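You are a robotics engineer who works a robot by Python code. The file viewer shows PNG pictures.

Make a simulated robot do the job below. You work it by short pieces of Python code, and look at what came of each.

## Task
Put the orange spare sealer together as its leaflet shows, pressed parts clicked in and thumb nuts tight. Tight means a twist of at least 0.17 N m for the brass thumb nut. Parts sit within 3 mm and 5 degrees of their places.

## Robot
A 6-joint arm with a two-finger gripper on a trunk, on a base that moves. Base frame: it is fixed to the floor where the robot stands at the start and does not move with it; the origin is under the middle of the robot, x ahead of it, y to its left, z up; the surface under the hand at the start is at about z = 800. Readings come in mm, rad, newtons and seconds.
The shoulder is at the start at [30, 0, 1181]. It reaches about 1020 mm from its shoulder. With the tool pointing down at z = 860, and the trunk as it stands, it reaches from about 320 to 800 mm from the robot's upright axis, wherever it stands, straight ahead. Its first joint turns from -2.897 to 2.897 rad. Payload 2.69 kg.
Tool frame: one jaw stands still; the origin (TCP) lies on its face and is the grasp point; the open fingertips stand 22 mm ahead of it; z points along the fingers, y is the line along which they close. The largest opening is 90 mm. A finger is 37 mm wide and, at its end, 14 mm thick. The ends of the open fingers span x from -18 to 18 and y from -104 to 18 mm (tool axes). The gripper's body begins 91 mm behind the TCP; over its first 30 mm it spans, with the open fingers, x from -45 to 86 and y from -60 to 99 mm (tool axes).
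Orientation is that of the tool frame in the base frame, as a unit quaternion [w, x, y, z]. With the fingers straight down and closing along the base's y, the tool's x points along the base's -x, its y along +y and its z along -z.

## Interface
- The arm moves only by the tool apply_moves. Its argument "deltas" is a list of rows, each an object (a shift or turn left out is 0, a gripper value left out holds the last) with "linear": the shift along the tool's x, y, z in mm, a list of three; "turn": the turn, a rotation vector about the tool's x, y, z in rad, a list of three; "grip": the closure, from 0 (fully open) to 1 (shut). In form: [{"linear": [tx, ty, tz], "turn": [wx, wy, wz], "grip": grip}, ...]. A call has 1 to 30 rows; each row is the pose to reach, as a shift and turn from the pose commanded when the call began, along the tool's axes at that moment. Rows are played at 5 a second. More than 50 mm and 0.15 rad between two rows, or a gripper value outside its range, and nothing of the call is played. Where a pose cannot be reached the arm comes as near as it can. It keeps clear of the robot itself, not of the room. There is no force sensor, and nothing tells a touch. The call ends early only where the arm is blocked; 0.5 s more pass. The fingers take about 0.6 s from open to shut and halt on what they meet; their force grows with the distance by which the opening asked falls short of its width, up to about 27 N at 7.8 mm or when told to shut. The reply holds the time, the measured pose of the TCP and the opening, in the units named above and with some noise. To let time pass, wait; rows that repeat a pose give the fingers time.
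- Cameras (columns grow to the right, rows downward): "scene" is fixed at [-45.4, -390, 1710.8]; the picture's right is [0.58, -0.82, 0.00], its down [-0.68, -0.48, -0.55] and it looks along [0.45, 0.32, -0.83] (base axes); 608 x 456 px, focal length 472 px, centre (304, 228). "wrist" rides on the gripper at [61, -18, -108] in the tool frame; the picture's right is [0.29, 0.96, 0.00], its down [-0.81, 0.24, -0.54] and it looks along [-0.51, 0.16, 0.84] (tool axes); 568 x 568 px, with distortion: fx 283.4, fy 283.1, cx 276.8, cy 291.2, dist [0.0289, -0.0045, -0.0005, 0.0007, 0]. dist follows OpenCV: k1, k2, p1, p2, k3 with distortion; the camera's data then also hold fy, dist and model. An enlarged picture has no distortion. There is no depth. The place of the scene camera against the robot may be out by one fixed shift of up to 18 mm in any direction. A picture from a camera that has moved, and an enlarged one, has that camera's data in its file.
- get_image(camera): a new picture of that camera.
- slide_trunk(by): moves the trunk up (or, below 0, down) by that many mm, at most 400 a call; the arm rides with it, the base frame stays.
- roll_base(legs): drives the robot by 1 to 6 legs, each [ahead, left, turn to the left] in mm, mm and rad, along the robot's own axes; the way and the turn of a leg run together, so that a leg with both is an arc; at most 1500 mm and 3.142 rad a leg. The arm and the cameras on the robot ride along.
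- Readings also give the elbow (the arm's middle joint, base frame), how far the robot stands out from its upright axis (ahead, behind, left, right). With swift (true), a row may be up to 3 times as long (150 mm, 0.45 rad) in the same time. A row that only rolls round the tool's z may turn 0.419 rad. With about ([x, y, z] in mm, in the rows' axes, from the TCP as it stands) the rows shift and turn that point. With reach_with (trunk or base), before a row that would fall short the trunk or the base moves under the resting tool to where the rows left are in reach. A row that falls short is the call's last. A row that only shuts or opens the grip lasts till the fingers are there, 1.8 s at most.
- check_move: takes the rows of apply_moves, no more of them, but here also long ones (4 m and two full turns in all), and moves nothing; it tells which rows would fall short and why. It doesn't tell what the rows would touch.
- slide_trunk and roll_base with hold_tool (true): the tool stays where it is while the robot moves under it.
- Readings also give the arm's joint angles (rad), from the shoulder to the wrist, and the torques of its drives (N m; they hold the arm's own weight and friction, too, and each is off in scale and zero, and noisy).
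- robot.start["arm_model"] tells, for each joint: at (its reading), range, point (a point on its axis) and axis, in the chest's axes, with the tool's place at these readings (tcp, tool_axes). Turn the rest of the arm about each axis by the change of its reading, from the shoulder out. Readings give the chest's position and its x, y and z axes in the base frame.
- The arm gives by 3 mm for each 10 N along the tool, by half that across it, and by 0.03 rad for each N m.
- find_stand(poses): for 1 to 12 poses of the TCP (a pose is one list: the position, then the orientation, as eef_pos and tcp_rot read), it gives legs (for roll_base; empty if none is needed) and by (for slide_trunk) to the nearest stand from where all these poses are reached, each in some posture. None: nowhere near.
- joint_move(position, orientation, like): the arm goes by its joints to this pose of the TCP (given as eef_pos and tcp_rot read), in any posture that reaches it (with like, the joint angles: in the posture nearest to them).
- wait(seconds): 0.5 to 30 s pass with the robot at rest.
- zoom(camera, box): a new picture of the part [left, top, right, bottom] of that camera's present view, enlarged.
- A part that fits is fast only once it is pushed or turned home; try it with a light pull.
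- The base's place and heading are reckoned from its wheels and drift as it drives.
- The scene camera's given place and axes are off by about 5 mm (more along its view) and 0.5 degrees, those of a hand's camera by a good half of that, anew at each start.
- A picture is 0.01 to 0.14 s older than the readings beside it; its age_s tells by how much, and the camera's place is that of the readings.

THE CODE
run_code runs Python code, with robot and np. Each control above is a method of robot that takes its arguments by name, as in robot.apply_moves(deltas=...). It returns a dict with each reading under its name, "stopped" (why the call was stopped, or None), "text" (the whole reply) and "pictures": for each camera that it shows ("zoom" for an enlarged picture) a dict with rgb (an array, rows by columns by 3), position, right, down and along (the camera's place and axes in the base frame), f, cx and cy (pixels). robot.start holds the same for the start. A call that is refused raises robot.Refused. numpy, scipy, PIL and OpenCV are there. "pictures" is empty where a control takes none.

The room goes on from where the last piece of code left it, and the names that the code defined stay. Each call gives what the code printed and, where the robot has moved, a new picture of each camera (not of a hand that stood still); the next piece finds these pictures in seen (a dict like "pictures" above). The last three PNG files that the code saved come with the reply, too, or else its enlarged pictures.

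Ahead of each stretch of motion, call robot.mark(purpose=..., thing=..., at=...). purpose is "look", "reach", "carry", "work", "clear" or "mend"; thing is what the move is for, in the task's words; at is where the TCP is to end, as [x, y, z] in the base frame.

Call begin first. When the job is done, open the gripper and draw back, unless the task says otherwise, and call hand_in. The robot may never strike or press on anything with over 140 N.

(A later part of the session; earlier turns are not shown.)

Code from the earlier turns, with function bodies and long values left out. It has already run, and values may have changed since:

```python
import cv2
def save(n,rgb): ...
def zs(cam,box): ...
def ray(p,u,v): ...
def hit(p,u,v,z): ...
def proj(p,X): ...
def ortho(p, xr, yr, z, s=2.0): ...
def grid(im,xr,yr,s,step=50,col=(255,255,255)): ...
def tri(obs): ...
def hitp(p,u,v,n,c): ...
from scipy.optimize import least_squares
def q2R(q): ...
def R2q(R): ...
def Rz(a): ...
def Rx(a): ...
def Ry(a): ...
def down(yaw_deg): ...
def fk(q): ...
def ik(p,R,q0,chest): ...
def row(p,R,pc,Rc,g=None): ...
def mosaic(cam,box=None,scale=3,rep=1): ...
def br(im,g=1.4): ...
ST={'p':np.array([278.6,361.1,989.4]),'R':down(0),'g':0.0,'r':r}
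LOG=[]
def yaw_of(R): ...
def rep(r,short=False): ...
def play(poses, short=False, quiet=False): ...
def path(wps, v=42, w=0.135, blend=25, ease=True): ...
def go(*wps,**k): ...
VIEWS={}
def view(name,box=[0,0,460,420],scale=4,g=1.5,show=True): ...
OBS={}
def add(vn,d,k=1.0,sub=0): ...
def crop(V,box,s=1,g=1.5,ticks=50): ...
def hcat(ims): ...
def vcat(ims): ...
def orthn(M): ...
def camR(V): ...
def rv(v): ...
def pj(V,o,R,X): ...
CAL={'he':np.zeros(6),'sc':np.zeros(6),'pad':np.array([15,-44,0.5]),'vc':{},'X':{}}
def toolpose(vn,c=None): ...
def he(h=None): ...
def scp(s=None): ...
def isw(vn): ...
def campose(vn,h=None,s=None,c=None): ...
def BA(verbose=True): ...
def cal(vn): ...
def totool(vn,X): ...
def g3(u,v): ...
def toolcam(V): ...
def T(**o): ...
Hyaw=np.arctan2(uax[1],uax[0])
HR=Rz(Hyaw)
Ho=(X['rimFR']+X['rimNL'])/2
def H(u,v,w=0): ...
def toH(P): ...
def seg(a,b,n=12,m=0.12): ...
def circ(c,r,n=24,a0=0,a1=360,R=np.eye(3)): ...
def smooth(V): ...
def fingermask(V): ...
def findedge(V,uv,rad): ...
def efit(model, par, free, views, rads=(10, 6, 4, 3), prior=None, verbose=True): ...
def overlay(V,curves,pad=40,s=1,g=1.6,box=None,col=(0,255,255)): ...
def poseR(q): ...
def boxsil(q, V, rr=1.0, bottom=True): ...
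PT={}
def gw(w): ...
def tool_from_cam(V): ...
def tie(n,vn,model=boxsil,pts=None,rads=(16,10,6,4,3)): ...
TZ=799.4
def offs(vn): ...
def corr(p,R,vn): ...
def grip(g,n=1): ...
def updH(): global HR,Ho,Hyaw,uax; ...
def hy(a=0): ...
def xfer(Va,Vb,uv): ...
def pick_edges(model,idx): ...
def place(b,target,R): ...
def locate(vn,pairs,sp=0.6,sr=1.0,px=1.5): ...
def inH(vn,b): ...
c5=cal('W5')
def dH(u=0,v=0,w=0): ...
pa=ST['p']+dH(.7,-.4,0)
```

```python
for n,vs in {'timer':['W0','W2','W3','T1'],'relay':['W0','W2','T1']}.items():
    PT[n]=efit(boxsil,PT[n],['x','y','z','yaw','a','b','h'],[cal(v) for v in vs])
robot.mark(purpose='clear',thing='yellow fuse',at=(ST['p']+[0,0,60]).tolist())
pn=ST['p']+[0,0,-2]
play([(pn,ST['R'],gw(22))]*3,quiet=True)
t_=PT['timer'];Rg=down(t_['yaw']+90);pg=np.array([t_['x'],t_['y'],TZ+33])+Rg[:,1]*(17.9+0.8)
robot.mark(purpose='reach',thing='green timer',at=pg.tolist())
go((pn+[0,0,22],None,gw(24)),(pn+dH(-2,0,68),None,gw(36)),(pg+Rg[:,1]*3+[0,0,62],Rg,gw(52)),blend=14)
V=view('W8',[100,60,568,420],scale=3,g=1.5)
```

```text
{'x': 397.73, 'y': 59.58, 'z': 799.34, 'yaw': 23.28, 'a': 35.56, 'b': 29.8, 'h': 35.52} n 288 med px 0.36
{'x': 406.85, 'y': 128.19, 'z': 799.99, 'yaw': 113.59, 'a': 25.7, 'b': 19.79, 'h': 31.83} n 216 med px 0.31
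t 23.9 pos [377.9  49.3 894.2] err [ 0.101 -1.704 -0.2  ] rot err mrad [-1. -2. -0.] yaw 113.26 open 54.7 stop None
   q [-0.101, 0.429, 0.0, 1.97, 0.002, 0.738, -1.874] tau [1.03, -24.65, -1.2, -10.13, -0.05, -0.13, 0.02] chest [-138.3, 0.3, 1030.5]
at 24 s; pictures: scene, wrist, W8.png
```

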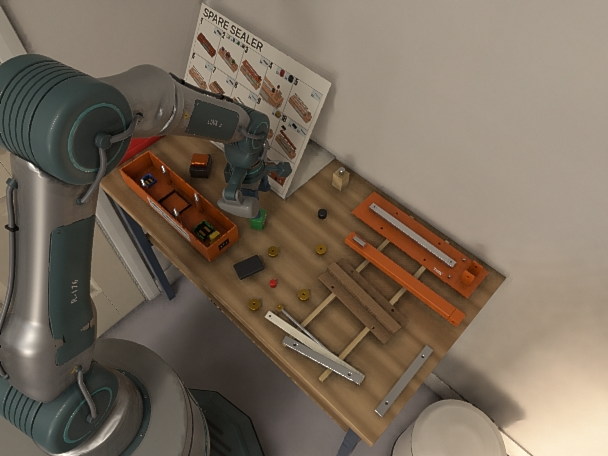

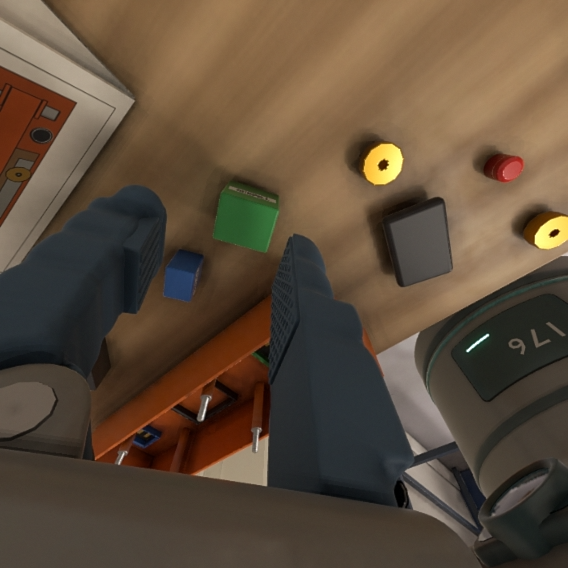

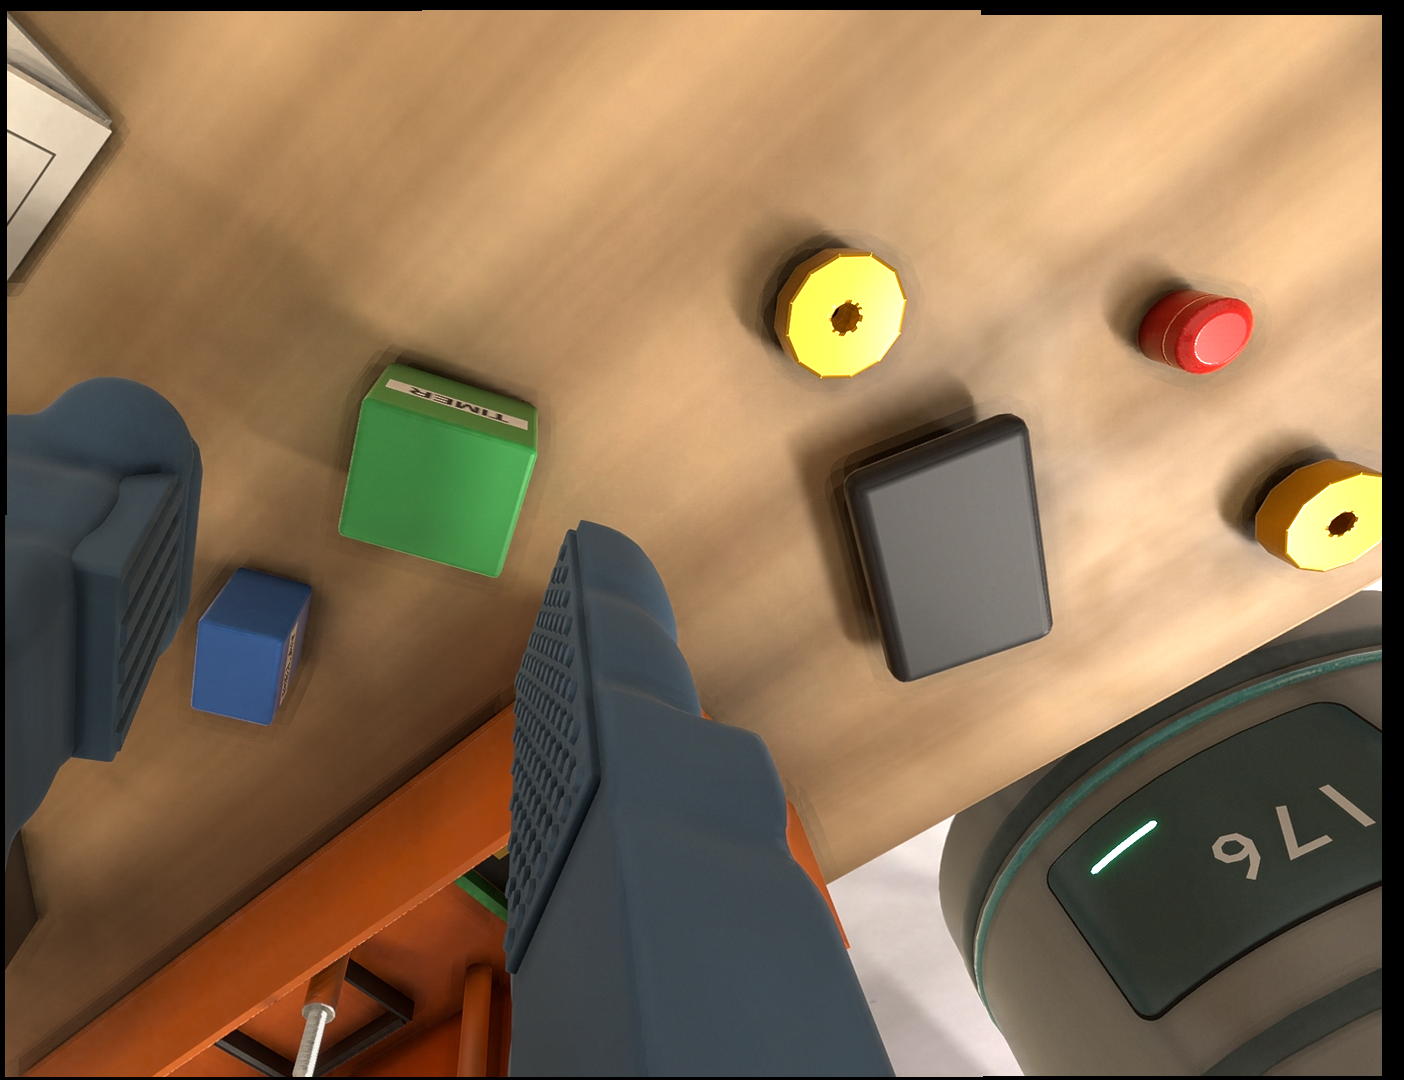

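```python
add('W8',{'nutA':(846,317),'leafc':(111,127)})
tie('timer','W8');tie('relay','W8');BA(False);updH();print(CAL['he'],CAL['vc']['W8'])
c8=cal('W8');t_=efit(boxsil,dict(PT['timer'],z=TZ),['x','y','yaw'],[c8]);PT['timer']=t_
def sview(name,P,half=(50,38),rep=1):
    o,R=scp();c=pj({'f':472.5,'cx':304,'cy':228},o,R,P);c=np.round(c).astype(int)
    VIEWS[name]=mosaic('scene',[c[0]-half[0],c[1]-half[1],c[0]+half[0],c[1]+half[1]],scale=6,rep=rep);return cal(name)
s_=sview('s1',H(120,0,30),rep=2)
def boxH(u,v,w,a,b,h,yaw=0):
    P=H(u,v,w);return dict(x=P[0],y=P[1],z=P[2],yaw=np.degrees(Hyaw)+yaw,a=a,b=b,h=h)
save('a.png',overlay(s_,boxsil(boxH(134.8,0,10.5,13,21.8,29.6),s_),s=4,pad=70))
```

```text
{'x': 399.09, 'y': 58.42, 'z': 798.92, 'yaw': 24.52} n 73 med px 0.48
{'x': 408.25, 'y': 126.46, 'z': 799.64, 'yaw': 113.78} n 48 med px 0.10
211.79487428057524 809.4833861940152 809.4028412002566
[315.711 230.029 798.943] -97.86125846505631
[ 1.273 -1.784 -2.294  3.049  1.432 -1.819] [-0.753  0.778  0.256  0.179  0.129  0.092]
{'x': 398.24, 'y': 59.19, 'yaw': 24.54} n 72 med px 0.52
at 24 s; pictures: a.png
```

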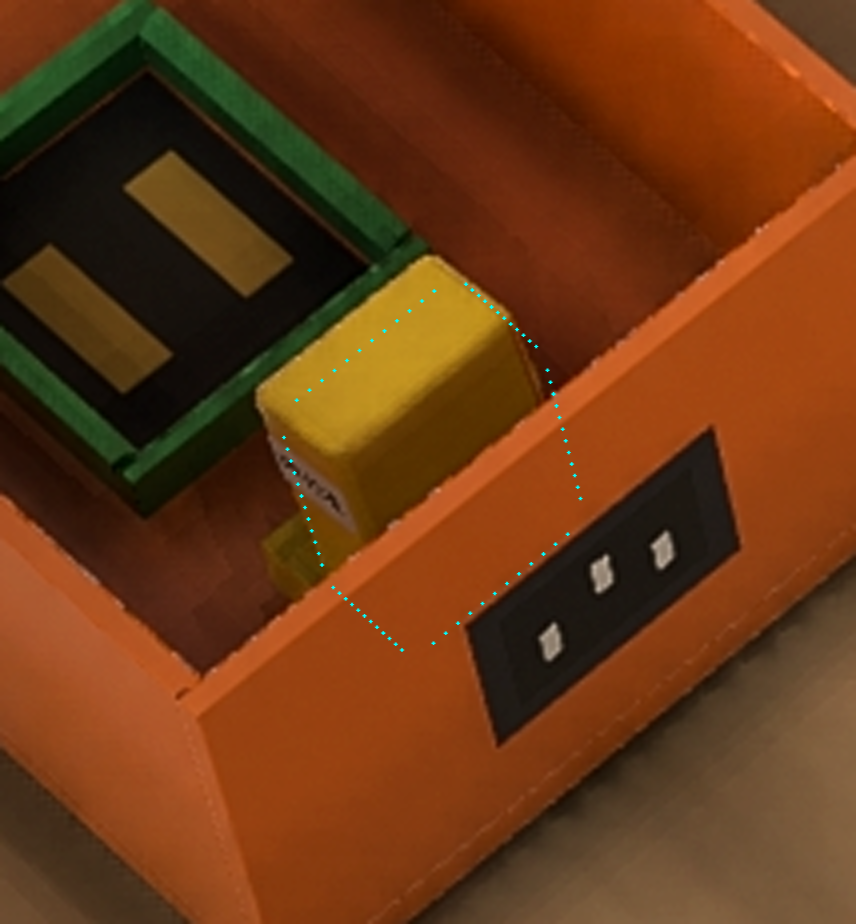

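```python
X=CAL['X']
cs=[np.array([X[n] for n in X if n[:2] in('gF','gN')]),seg(H(159.7,-42.4,60.3),H(159.7,42.4,60.3),20,0),seg(H(100,-42.4,60.3),H(159.7,-42.4,60.3),20,0)]
q=boxH(134.8,0,10.5,13,21.8,29.6);q.update(rx=0,ry=-3)
print([np.round(proj(s_,c).mean(0)) for c in boxsil(q,s_)])
def mdl(q,V):
    cs=boxsil(q,V);out=[]
    for c in cs:
        zz=c[:,2]-Ho[2]
        if zz.mean()>35: out.append(c)
        elif zz.mean()>20: out.append(c[np.argsort(zz)[-6:]])
    return out
q1=efit(mdl,q,['z','rx','ry'],[s_],rads=(8,5,3))
print(q1['z']-Ho[2])
save('a.png',overlay(s_,boxsil(q1,s_)+cs,s=3,pad=30))
```

```text
[array([311., 298.]), array([342., 220.]), array([308., 228.]), array([344., 290.]), array([294., 268.]), array([359., 250.])]
Traceback (most recent call last):
  File "code28", line 13, in <module>
    q1=efit(mdl,q,['z','rx','ry'],[s_],rads=(8,5,3))
  File "code15", line 50, in efit
    s=least_squares(f,[par[k] for k in free],loss='cauchy',f_scale=max(0.7,rad/5),x_scale='jac')
  File "code15", line 47, in f
    for c,(uv,nr,ok) in zip(model(q,V),t): res.append((((proj(V,c)-uv)*nr).sum(1))[ok])
                                                         ~~~~~~~~~^~~
ValueError: operands could not be broadcast together with shapes (12,2) (6,2)
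at 24 s; pictures: none, as the robot has not moved
```

```python
q=boxH(134.8,0,10.5,13,21.8,29.6);q.update(rx=0,ry=-3)
def mdl(q,V):
    c=boxsil(q,V);return [c[1],c[2],c[4][:6] if c[4][0,2]>c[4][-1,2] else c[4][6:],c[5][:5] if c[5][0,2]>c[5][-1,2] else c[5][7:]]
q1=efit(mdl,q,['z','rx','ry'],[s_],rads=(8,5,3))
print(q1['z']-Ho[2])
save('a.png',overlay(s_,mdl(q1,s_)+cs,s=3,pad=30))
```

```text
{'z': 811.42, 'rx': 0.16, 'ry': -6.25} n 35 med px 0.13
12.47633999088066
at 24 s; pictures: a.png
```

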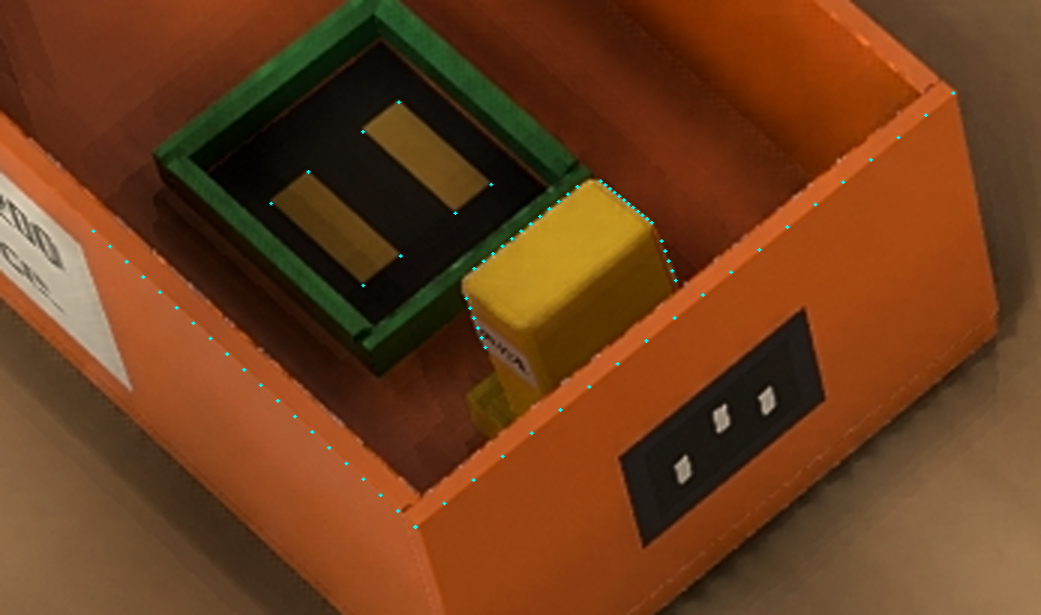

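```python
Rg=down(23.5+90);pg=np.array([398.0,59.4,TZ+33])+Rg[:,1]*(17.9+0.9)
pg,Rg=corr(pg,Rg,'W8')
ps=path([(pg+Rg[:,1]*2+[0,0,10],Rg,gw(48)),(pg,Rg,gw(43))],v=26,blend=6)
play(ps+[(pg,Rg,1.0)])
assert 32<ST['r']['opening']<37
V=view('h_timer',[160,190,320,350],scale=4,g=1.4,show=False)
Rp=hy(180);bT=[0,-17.6,33]
pp=place(bT,H(89.5,0,70),Rp)
robot.mark(purpose='carry',thing='green timer',at=place(bT,H(89.5,0,10.5),Rp).tolist())
go((ST['p']+[0,0,66],None,None),(pp,Rp,None),blend=16)
V=view('W9',[130,100,400,370],scale=4,g=1.7)
```

```text
t 25.8 pos [380.6  52.  830.7] err [-0.571 -0.239 -0.745] rot err mrad [1. 3. 5.] yaw 113.83 open 34.7 stop None
   q [-0.105, 0.552, 0.0, 1.983, 0.0, 0.607, -1.881] tau [1.07, -26.57, -1.35, -9.1, -0.08, -0.1, 0.12] chest [-138.2, 0.3, 1030.5]
t 29.1 pos [301.1 123.  900.8] err [ 0.038 -0.936 -1.143] rot err mrad [-2.  0.  3.] yaw 172.32 open 34.7 stop None
   q [-0.29, 0.305, 0.0, 2.152, -0.002, 0.682, -2.714] tau [0.75, -21.23, -1.72, -9.42, 0.07, -0.17, 0.05] chest [-138.8, 0.6, 1030.5]
at 29 s; pictures: scene, wrist, W9.png
```

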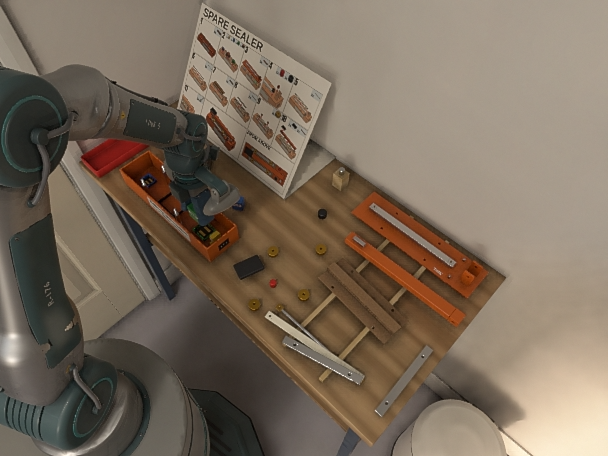

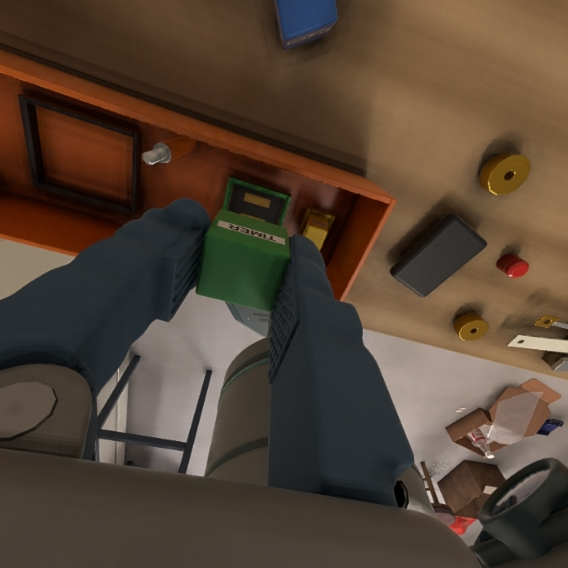

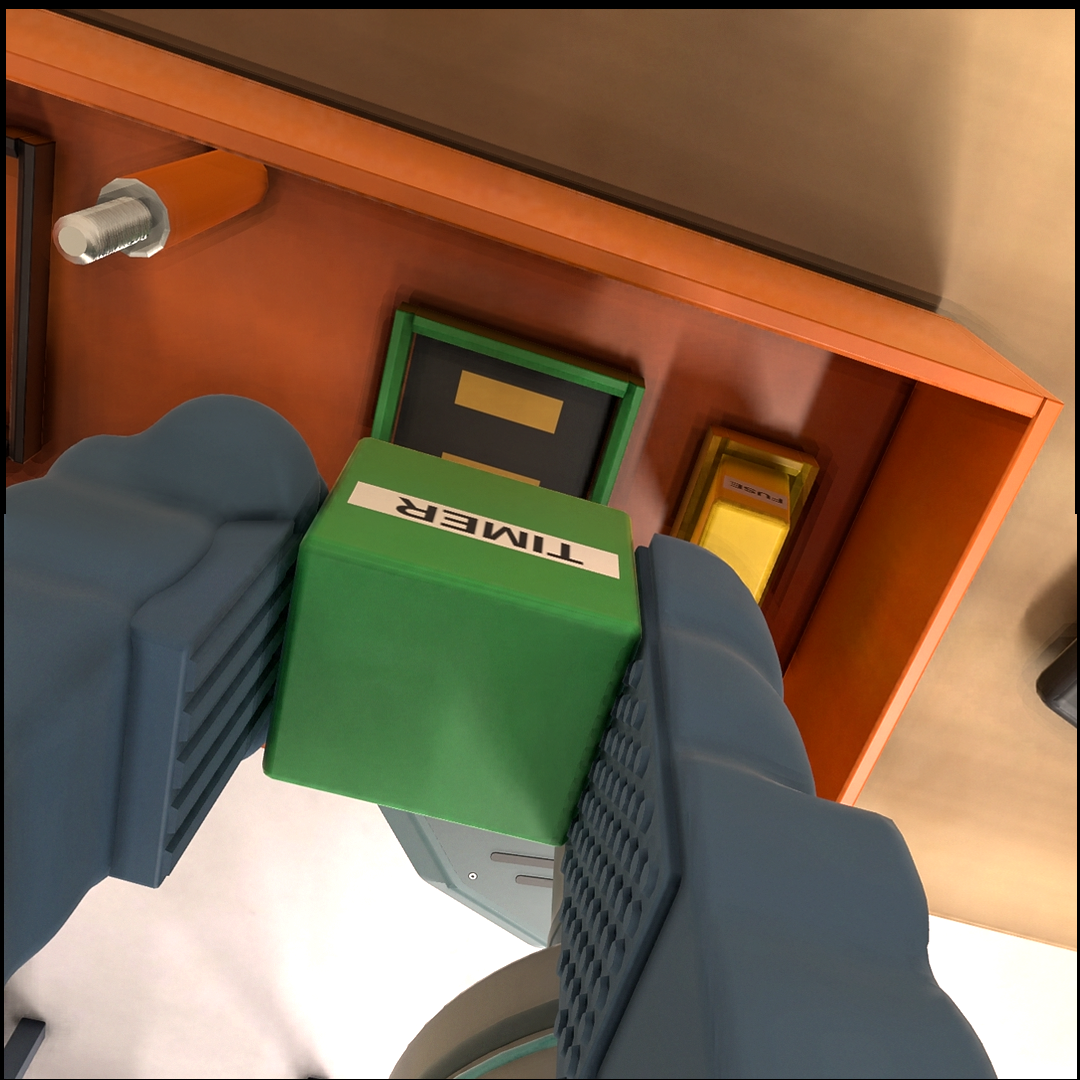

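```python
W9=VIEWS['W9']
add('W9',{'gF-+':(462,370),'gF++':(563,401),'gF+-':(554,434),'gF--':(454,403),'gN-+':(442,452)},1,4);add('W9',{'rimFR':(1063,403),'sFR':(71,241)})
BA(False);updH();print(CAL['he'],CAL['vc']['W9'])
t9=toolcam(W9);c9=cal('W9');s_=cal('s1')
q0=dict(x=0,y=-17.8,z=33,yaw=90,rx=180,ry=0,a=35.7,b=29.8,h=35.6)
qt=efit(boxsil,q0,['x','y','z','yaw'],[t9],rads=(10,6,4,3),prior={'z':1})
qt2=efit(boxsil,qt,['x','y','z','yaw','ry'],[t9],rads=(4,3),prior={'z':1})
qq=boxH(134.8,0,11,13,21.8,29.6);qq.update(rx=0,ry=-4)
def mdl2(q,V):
    if V is s_: return mdl(q,V)
    return [c for c in boxsil(q,V,bottom=False)]
q1=efit(mdl2,qq,['x','y','z','rx','ry'],[s_,c9],rads=(5,3)); print(toH([q1['x'],q1['y'],q1['z']]))
save('a.png',hcat([overlay(t9,boxsil(qt,t9),s=1.5),overlay(c9,boxsil(q1,c9),s=3.5,g=1.8)]))
```

```text
211.7755107584986 809.5664547209581 809.5650030896837
[315.802 230.034 799.066] -97.88228063015266
[ 1.6   -1.723 -2.337  3.306 -0.242 -1.233] [ 0.168 -0.165  0.367  0.122  0.235 -0.152]
{'x': 0.75, 'y': -17.86, 'z': 31.93, 'yaw': 89.61} n 72 med px 0.53
{'x': 0.73, 'y': -17.95, 'z': 31.96, 'yaw': 89.7, 'ry': -0.18} n 72 med px 0.52
{'x': 296.33, 'y': 96.44, 'z': 812.36, 'rx': -1.06, 'ry': -5.78} n 61 med px 0.36
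[134.997  -0.965  13.296]
at 29 s; pictures: a.png
```

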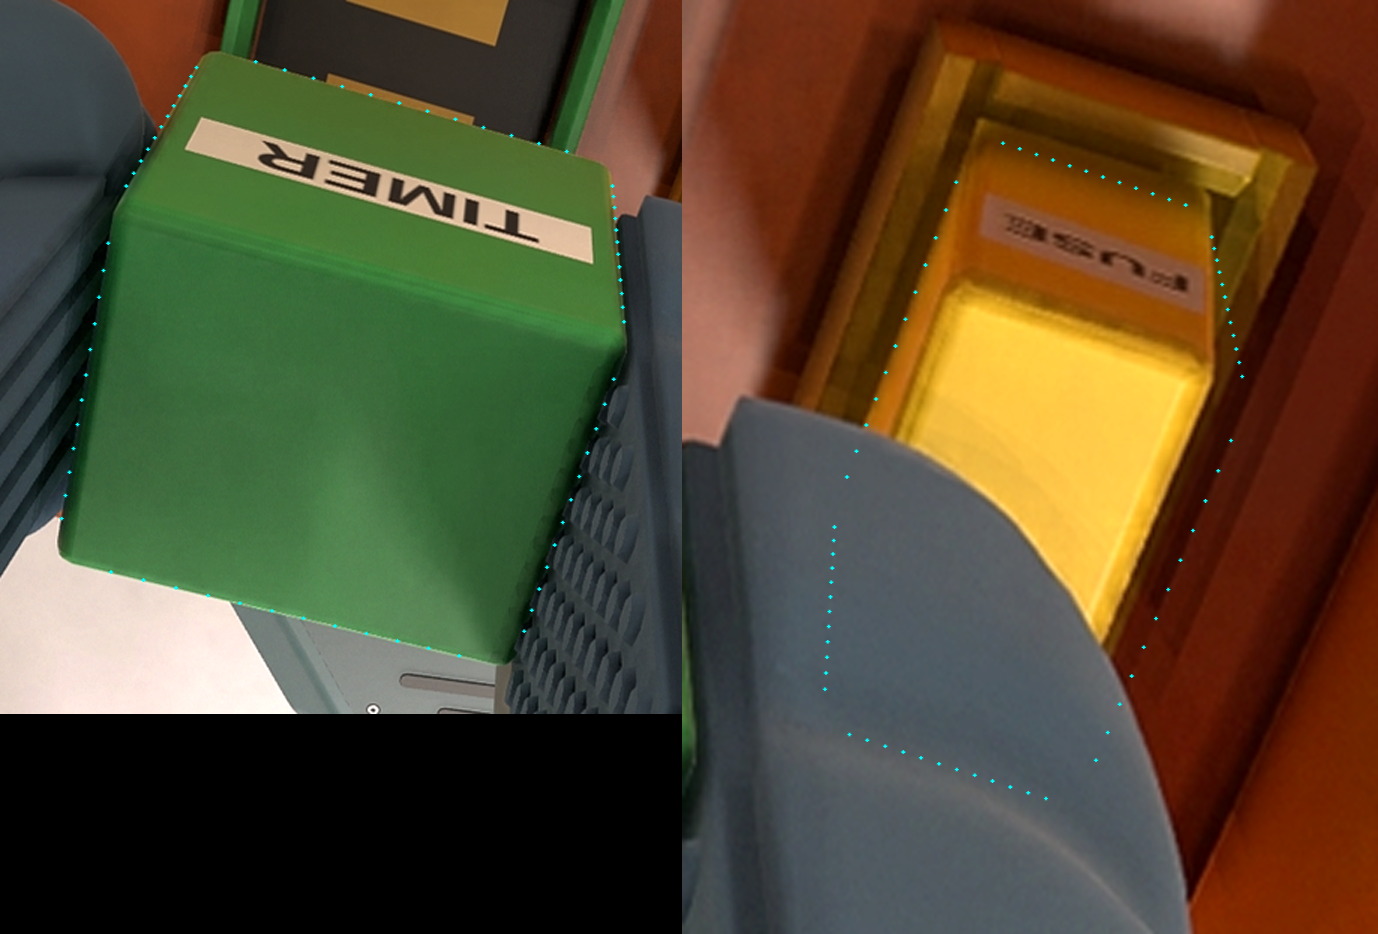

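```python
bT=[0.75,-17.85,32.0];Rp=hy(180)@Rz(np.radians(0.3))
def P_(b,u,v,w,R,vn,g=None): return (*corr(place(b,H(u,v,w),R),R,vn),g)
ps=path([P_(bT,88.8,0,40,Rp,'W9'),P_(bT,89.9,0,20,Rp,'W9')],v=20,blend=5)
play(ps,quiet=True)
robot.mark(purpose='work',thing='green timer: press into its socket',at=place(bT,H(89.9,0,10.5),Rp).tolist())
go(P_(bT,89.9,0,10.3-6,Rp,'W9'),v=5)
V=view('W10',[150,150,400,340],scale=4,g=1.7)
```

```text
t 31.9 pos [300.8 123.3 840.5] err [-0.09  -1.28   4.654] rot err mrad [ 3. -1.  4.] yaw 171.98 open 34.7 stop None
   q [-0.29, 0.429, 0.0, 2.187, 0.009, 0.518, -2.717] tau [1.06, -16.29, -1.45, -5.91, 0.06, -0.53, 0.14] chest [-138.5, -0.2, 1030.7]
at 32 s; pictures: scene, wrist, W10.png
```

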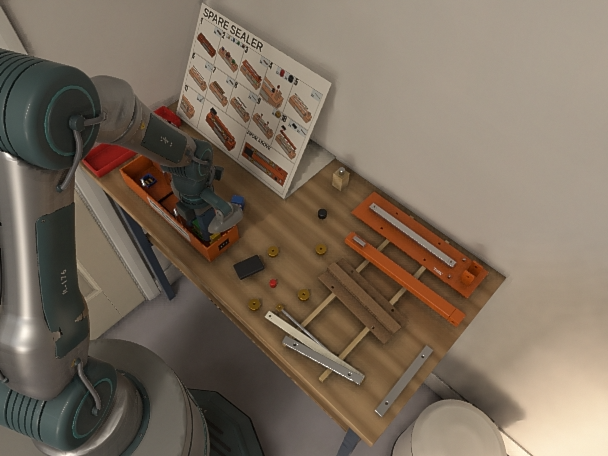

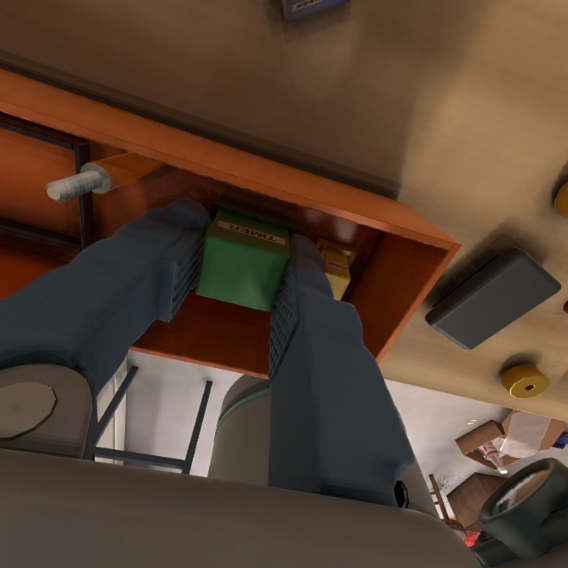

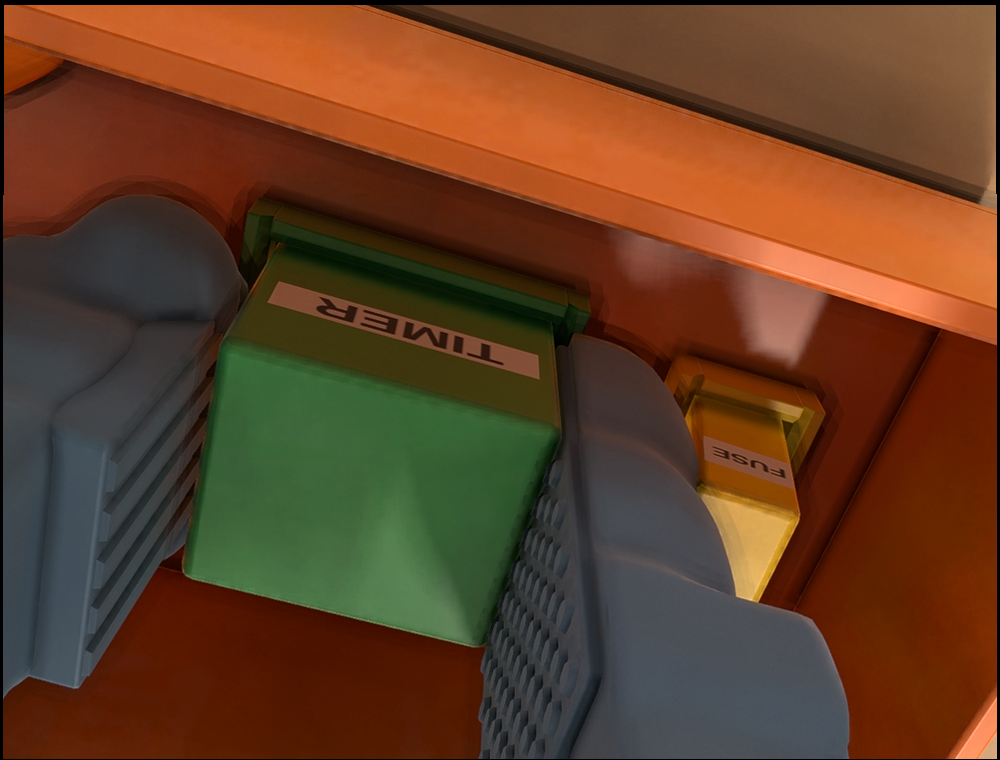

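```python
def shift(Va,Vb,box):
    l,t,r,b=box;a=cv2.cvtColor(Va['rgb'][t:b,l:r],cv2.COLOR_RGB2GRAY).astype(np.float32);c=cv2.cvtColor(Vb['rgb'][t:b,l:r],cv2.COLOR_RGB2GRAY).astype(np.float32)
    M=np.eye(2,3,dtype=np.float32)
    try: cc,M=cv2.findTransformECC(a,c,M,cv2.MOTION_TRANSLATION,(3,100,1e-5),None,5)
    except Exception as e: return None
    return M[:,2].round(2)
robot.mark(purpose='work',thing='green timer: light pull',at=(ST['p']+[0,0,8]).tolist())
go((ST['p']+[0,0,8.2],None,None),v=6)
V=view('W11',[150,150,400,340],scale=4,g=1.7,show=False)
print('housing',shift(VIEWS['W10'],V,[730,340,850,470]),'timer',shift(VIEWS['W10'],V,[260,270,540,400]))
```

```text
t 32.6 pos [300.9 123.5 840.7] err [ 0.01  -1.08  -3.346] rot err mrad [-3. -0.  2.] yaw 171.85 open 34.7 stop None
   q [-0.291, 0.426, 0.0, 2.189, -0.002, 0.524, -2.704] tau [0.75, -26.83, -1.51, -10.23, -0.06, -0.27, 0.08] chest [-138.0, 0.4, 1030.2]
housing [-0.13 -1.23] timer [0.02 0.12]
at 33 s; pictures: scene, wrist, 361_zoom.png, 362_zoom.png, 363_zoom.png
```

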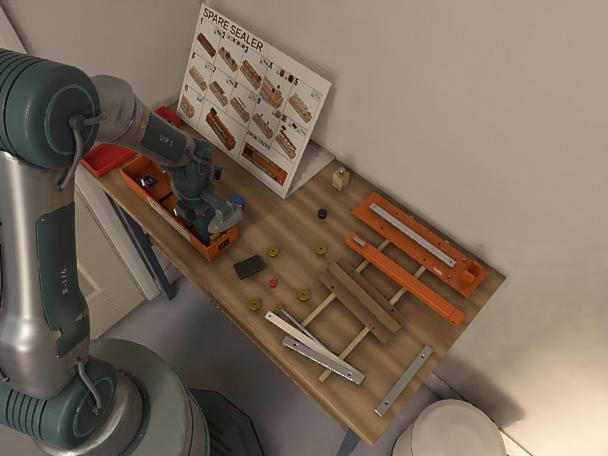

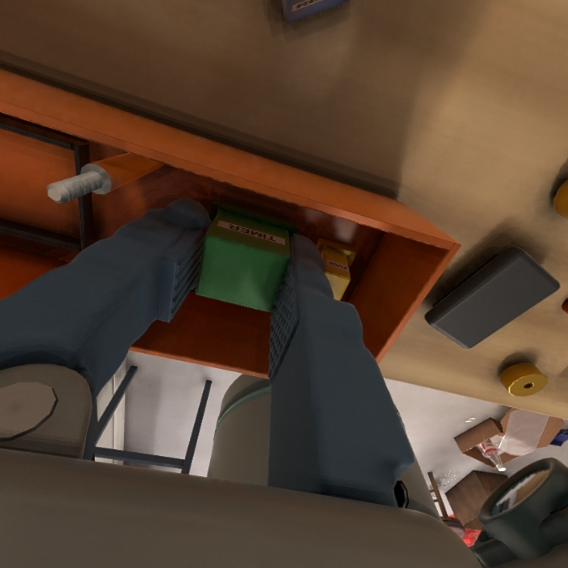

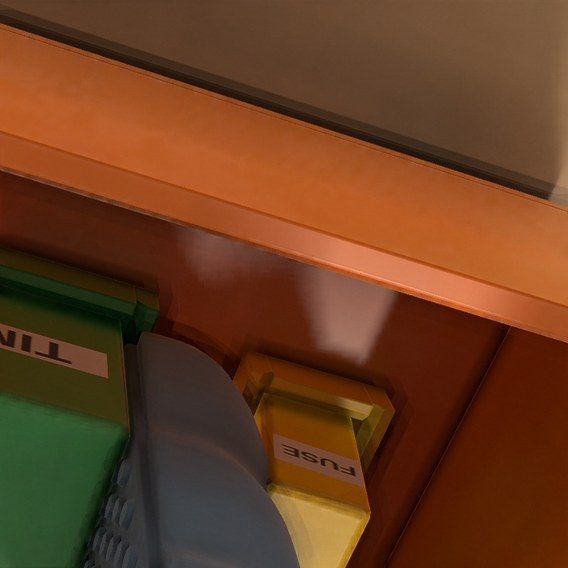

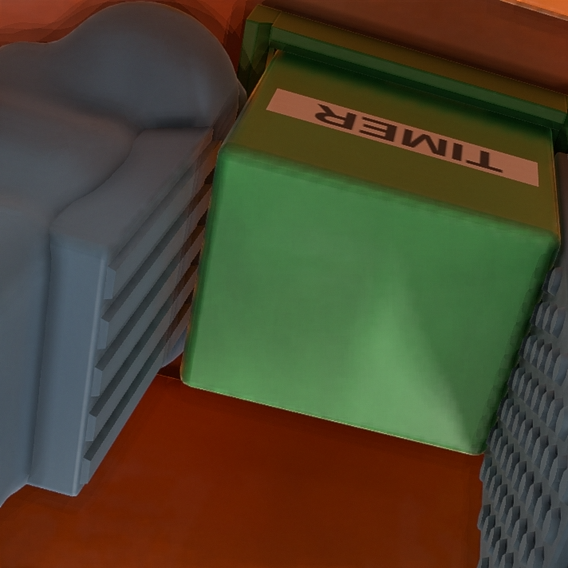

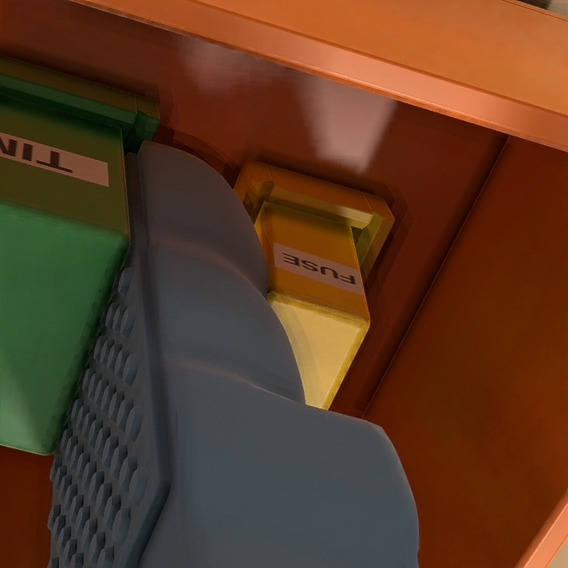

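```python
def noimg(): save('z.png',np.zeros((8,8,3),np.uint8))
locate('W10',[(H(68.4,18.5,17),(249,211)),(H(111.3,18.5,17),(591,310)),(H(144.7,14.6,17),(824,412))],px=2)
c10=cal('W10')
print('timer bottom',inH('W10',bT))
# label corners of the fuse: geometry from W3, where it stood on the table
c3=cal('W3');f_=PT['fuse'];f_=efit(boxsil,dict(f_,z=TZ),['x','y','yaw'],[c3]);Rf=Rz(np.radians(f_['yaw']));of=np.array([f_['x'],f_['y'],TZ])
lab=[(hitp(c3,*uv,Rf[:,0],of@Rf[:,0]-10.95)-of)@Rf for uv in [(760,617),(811,632),(809,644),(757,630)]];print(np.array(lab))
for V,uvs in [(c10,[(704,436),(787,461),(793,488),(704,459)]),(c9,[(724,475),(789,495),(787,509),(722,489)])]:
    print([toH(hitp(V,*uv,HR[:,1],H(0,10.95,0)@HR[:,1])) for uv in uvs])
print([toH(hitp(c10,*uv,HR[:,1],H(0,10.4,0)@HR[:,1])) for uv in [(699,487),(800,515)]])
noimg()
```

```text
view corr [-0.006  0.007  0.505  0.001 -0.025  0.038] res px [-1.3 -0.6  0.2  1.7  1.2 -0.6]
timer bottom [89.795  0.149 10.32 ]
{'x': 498.74, 'y': -2.47, 'yaw': 71.36} n 72 med px 0.15
[[-10.95   -5.092  15.754]
 [-10.95    5.554  15.789]
 [-10.95    5.312  23.891]
 [-10.95   -5.05   24.574]]
[array([127.771,  10.95 ,  27.312]), array([138.613,  10.95 ,  27.794]), array([137.753,  10.95 ,  35.242]), array([126.767,  10.95 ,  34.071])]
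[array([127.178,  10.95 ,  26.999]), array([138.839,  10.95 ,  27.052]), array([137.18 ,  10.95 ,  35.207]), array([125.967,  10.95 ,  35.084])]
[array([125.403,  10.4  ,  40.715]), array([137.63 ,  10.4  ,  40.766])]
at 33 s; pictures: z.png
```

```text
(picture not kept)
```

```python
Rp=hy(180);tip=[0,4.5,22]
robot.mark(purpose='clear',thing='green timer',at=(ST['p']+[0,0,28]).tolist())
pn=ST['p']+[0,0,-2.5]
play([(pn,ST['R'],gw(43))]*2+path([(pn+dH(0.8,0,29),None,gw(43))],v=20)[1:],quiet=True)
robot.mark(purpose='mend',thing='yellow fuse: press upright and home',at=place(tip,H(135,0,40),Rp).tolist())
ps=path([P_(tip,128,0,51,Rp,'W10',gw(10)),P_(tip,132.5,0,45,Rp,'W10',gw(3))],v=10,blend=4)
play(ps,quiet=True)
go(P_(tip,132.7,0,41,Rp,'W10'),P_(tip,135.5,0,38,Rp,'W10'),P_(tip,136.3,0,33.5,Rp,'W10'),v=4,blend=1)
V=view('W12',[200,150,390,340],scale=4,g=1.8)
```

```text
t 37.3 pos [298.2 100.4 860.5] err [-0.146 -0.336 11.365] rot err mrad [ 5. -1.  2.] yaw 172.09 open 2.4 stop None
   q [-0.239, 0.379, 0.0, 2.196, 0.003, 0.567, -2.763] tau [2.0, -4.98, -1.25, 0.56, -0.62, -0.41, 0.09] chest [-140.6, 0.7, 1030.4]
at 37 s; pictures: scene, wrist, W12.png
```

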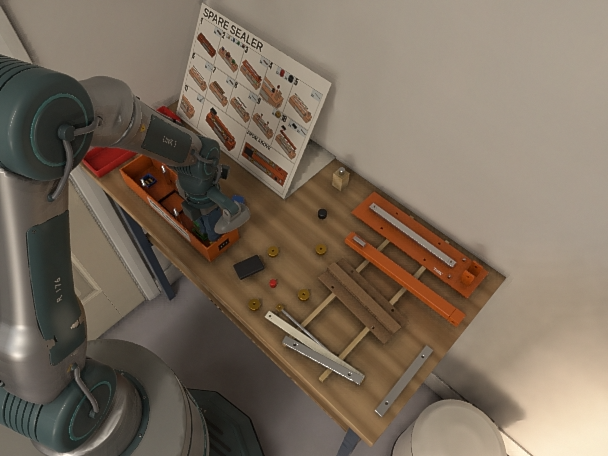

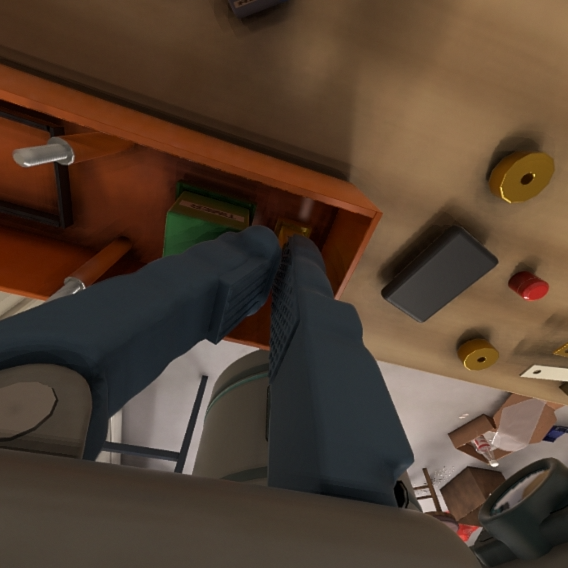

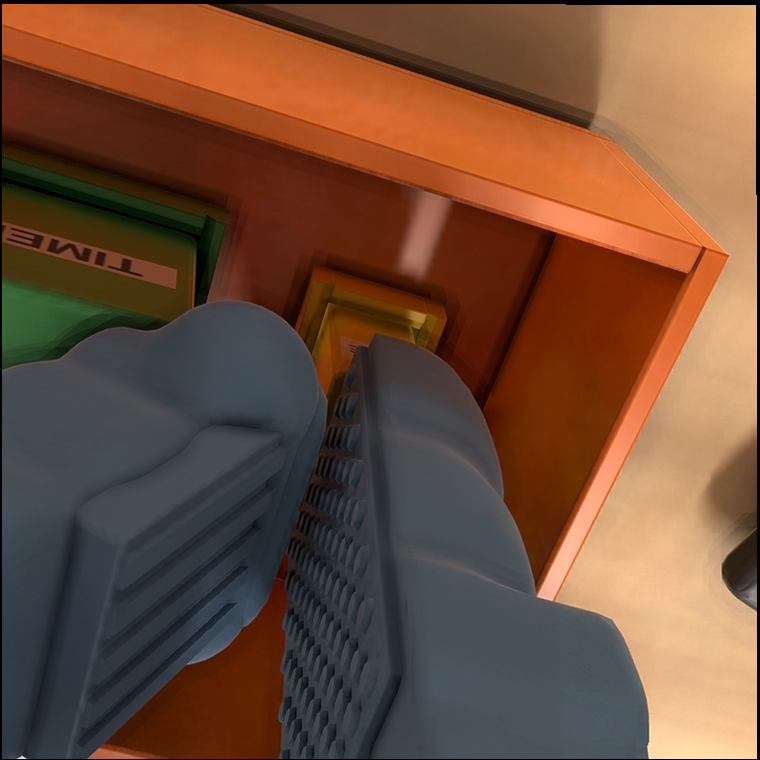

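```python
t_=PT['relay']=efit(boxsil,PT['relay'],['x','y','z','yaw','a','b','h'],[cal(v) for v in ['W0','W2','T1','W8']])
Rg=down(t_['yaw']-90);pg=np.array([t_['x'],t_['y'],TZ+32])+Rg[:,1]*(12.9+0.8)
robot.mark(purpose='reach',thing='blue relay',at=pg.tolist())
p0=ST['p'].copy()
go((p0+[0,0,56],None,None),(np.array([355,125,915]),down(100),gw(22)),(pg+Rg[:,1]*3+[0,0,55],Rg,gw(40)),blend=14,w=0.145)
V=view('W13',[130,0,568,380],scale=3,g=1.5)
```

```text
{'x': 407.15, 'y': 128.13, 'z': 799.86, 'yaw': 113.58, 'a': 25.69, 'b': 19.91, 'h': 31.4} n 263 med px 0.36
t 42.0 pos [399.  142.9 885.5] err [-1.474 -0.534 -0.9  ] rot err mrad [ 0.  0. -5.] yaw 23.32 open 39.8 stop None
   q [-0.272, 0.517, 0.0, 1.841, 0.0, 0.78, -0.134] tau [0.59, -27.66, -1.74, -10.11, 0.14, -0.13, 0.04] chest [-137.6, 0.7, 1031.5]
at 42 s; pictures: scene, wrist, W13.png
```

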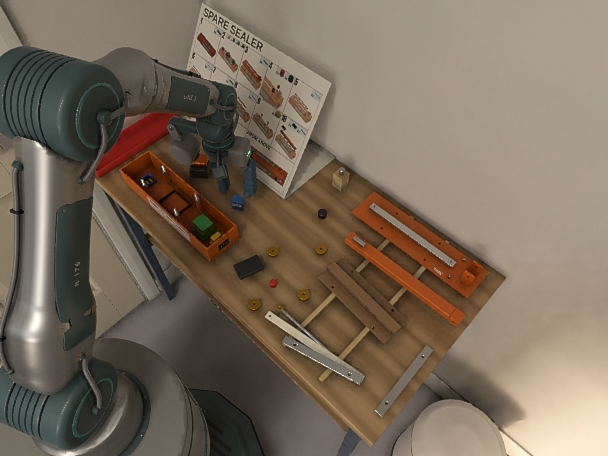

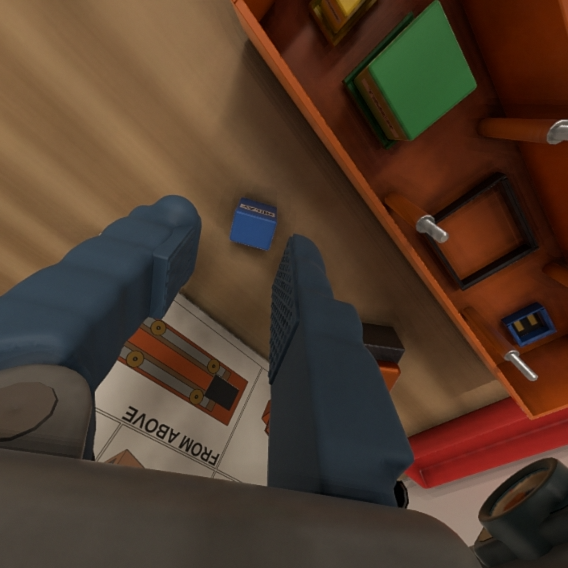

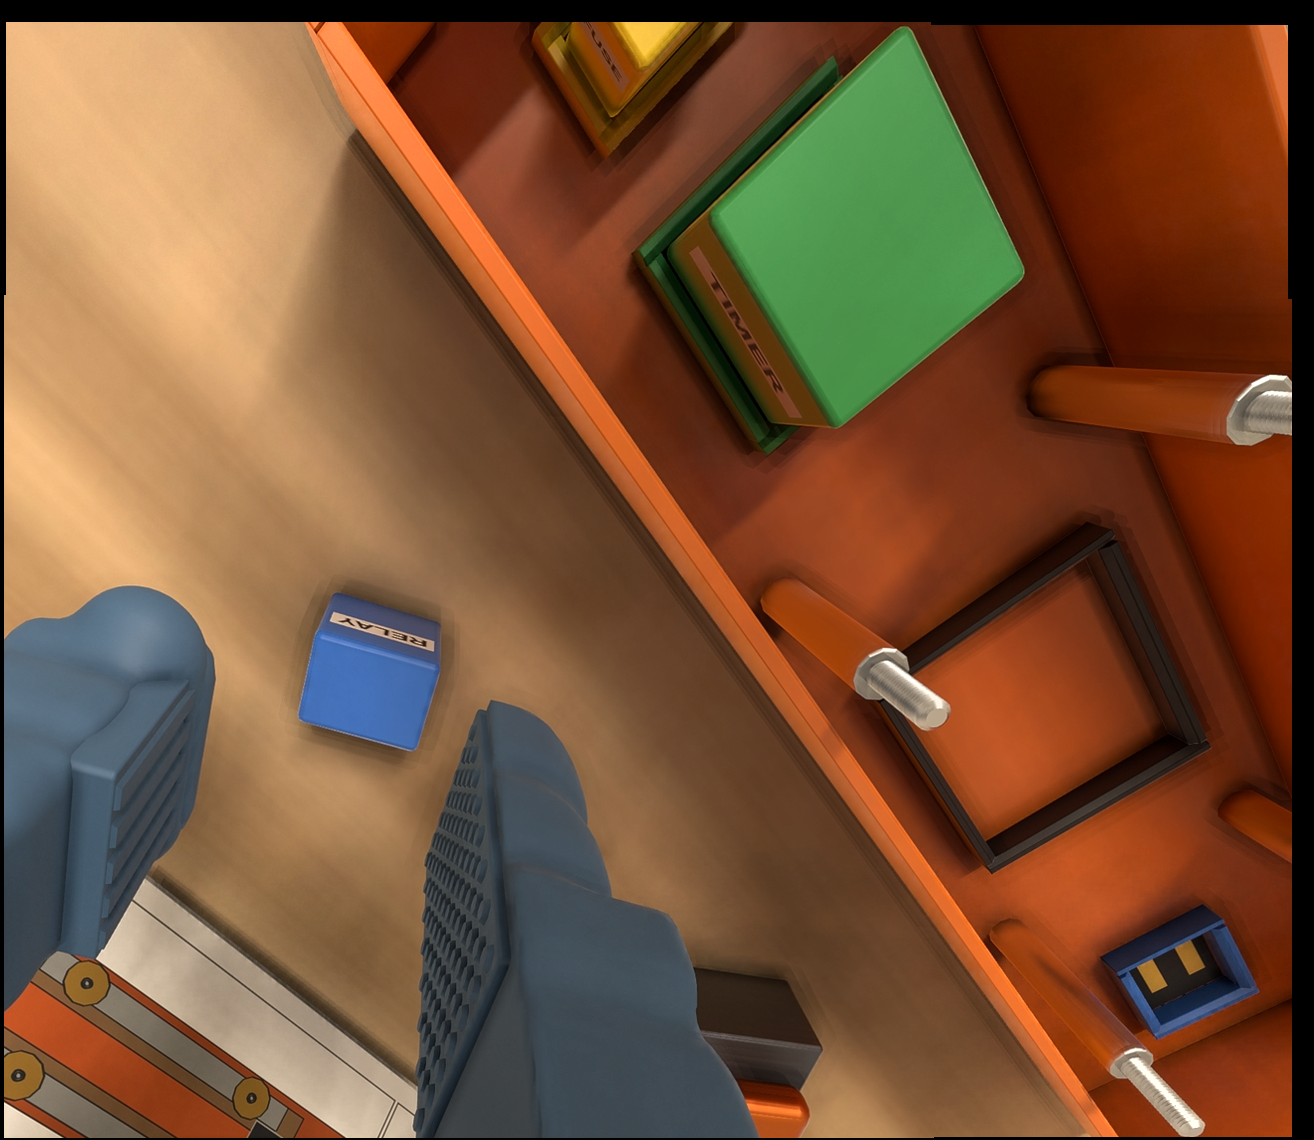

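```python
add('W13',{'bF--':(1168,983),'bF-+':(1150,993),'bN--':(1206,967),'bN-+':(1190,976)},1,3);add('W13',{'sFR':(935,716),'sFL':(1194,1127)})
tie('relay','W13');BA(False);updH();print(CAL['he'],CAL['vc']['W13'])
c13=cal('W13');t_=efit(boxsil,dict(PT['relay'],z=TZ),['x','y','yaw'],[c13])
s_=sview('s2',H(115,0,35),rep=2)
q=boxH(134.9,0,10.3,13,21.8,29.6);q.update(rx=0,ry=0)
q1=efit(mdl,q,['z','rx','ry'],[s_],rads=(8,5,3));print(q1['z']-Ho[2])
qT=boxH(89.9,0,10.3,35.7,29.8,35.6)
save('a.png',hcat([overlay(s_,boxsil(q,s_)+boxsil(qT,s_),s=3,pad=25),overlay(c13,boxsil(q,c13)+boxsil(qT,c13),s=1.4,pad=25)]))
```

```text
{'x': 407.1, 'y': 128.37, 'z': 799.65, 'yaw': 113.9} n 69 med px 0.16
211.84894475322716 809.5408274880751 809.5368382401808
[315.848 230.078 799.039] -97.88623866666778
[ 1.705 -1.729 -2.42   3.307 -0.536 -1.151] [-0.145 -0.08   0.277 -0.045  0.097 -0.001]
{'x': 407.1, 'y': 128.36, 'yaw': 114.03} n 68 med px 0.22
{'z': 810.37, 'rx': -0.09, 'ry': 1.23} n 35 med px 0.15
11.32624696634582
at 42 s; pictures: a.png
```

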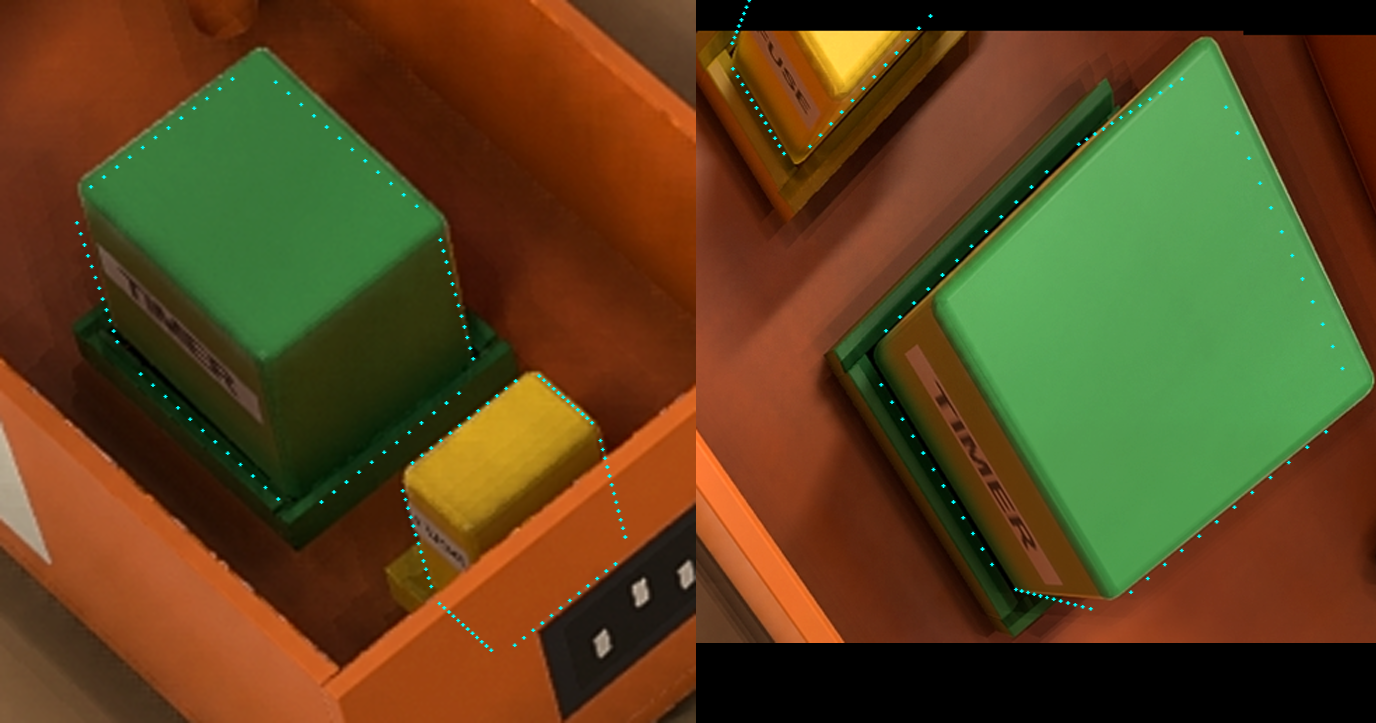

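```python
qT.update(rx=0,ry=0,z=qT['z']+4.5)
qT2=efit(lambda q,V:boxsil(q,V,bottom=False),qT,['x','y','z','yaw','rx','ry'],[s_,c13],rads=(10,6,4,3));print(toH([qT2['x'],qT2['y'],qT2['z']]))
for l in LOG[-9:]: print(l[0],round(l[2],2),l[3]['time_s'],l[3]['eef_pos'],l[3]['opening'],l[3]['joint torques'])
save('a.png',hcat([overlay(s_,boxsil(qT2,s_),s=3,pad=25),overlay(c13,boxsil(qT2,c13),s=1.4,pad=25)]))
```

```text
{'x': 303.68, 'y': 141.13, 'z': 814.6, 'yaw': -98.29, 'rx': -0.66, 'ry': 4.29} n 96 med px 0.17
[89.779  0.151 15.564]
[381.171  52.239 831.445] 1.0 25.8 [380.6, 52.0, 830.7] 34.7 [1.07, -26.57, -1.35, -9.1, -0.08, -0.1, 0.12]
[301.062 123.936 901.943] 1.0 29.1 [301.1, 123.0, 900.8] 34.7 [0.75, -21.23, -1.72, -9.42, 0.07, -0.17, 0.05]
[300.89  124.58  851.546] 1.0 30.6 [300.2, 121.8, 851.5] 34.7 [0.89, -21.36, -1.27, -8.21, -0.01, -0.24, 0.09]
[300.89  124.58  835.846] 1.0 31.9 [300.8, 123.3, 840.5] 34.7 [1.06, -16.29, -1.45, -5.91, 0.06, -0.53, 0.14]
[300.89  124.58  844.046] 1.0 32.6 [300.9, 123.5, 840.7] 34.7 [0.75, -26.83, -1.51, -10.23, -0.06, -0.27, 0.08]
[300.78  123.787 870.546] 0.52 34.0 [300.7, 121.9, 872.2] 42.2 [0.98, -21.79, -2.09, -9.1, 0.01, -0.04, 0.07]
[298.867 104.5   860.635] 0.97 36.1 [297.8, 100.9, 862.9] 10.2 [-0.4, -19.13, -1.71, -8.33, 0.21, -0.38, 0.09]
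[298.346 100.736 849.135] 0.97 37.3 [298.2, 100.4, 860.5] 2.4 [2.0, -4.98, -1.25, 0.56, -0.62, -0.41, 0.09]
[400.474 143.434 886.4  ] 0.56 42.0 [399.0, 142.9, 885.5] 39.8 [0.59, -27.66, -1.74, -10.11, 0.14, -0.13, 0.04]
at 42 s; pictures: a.png
```

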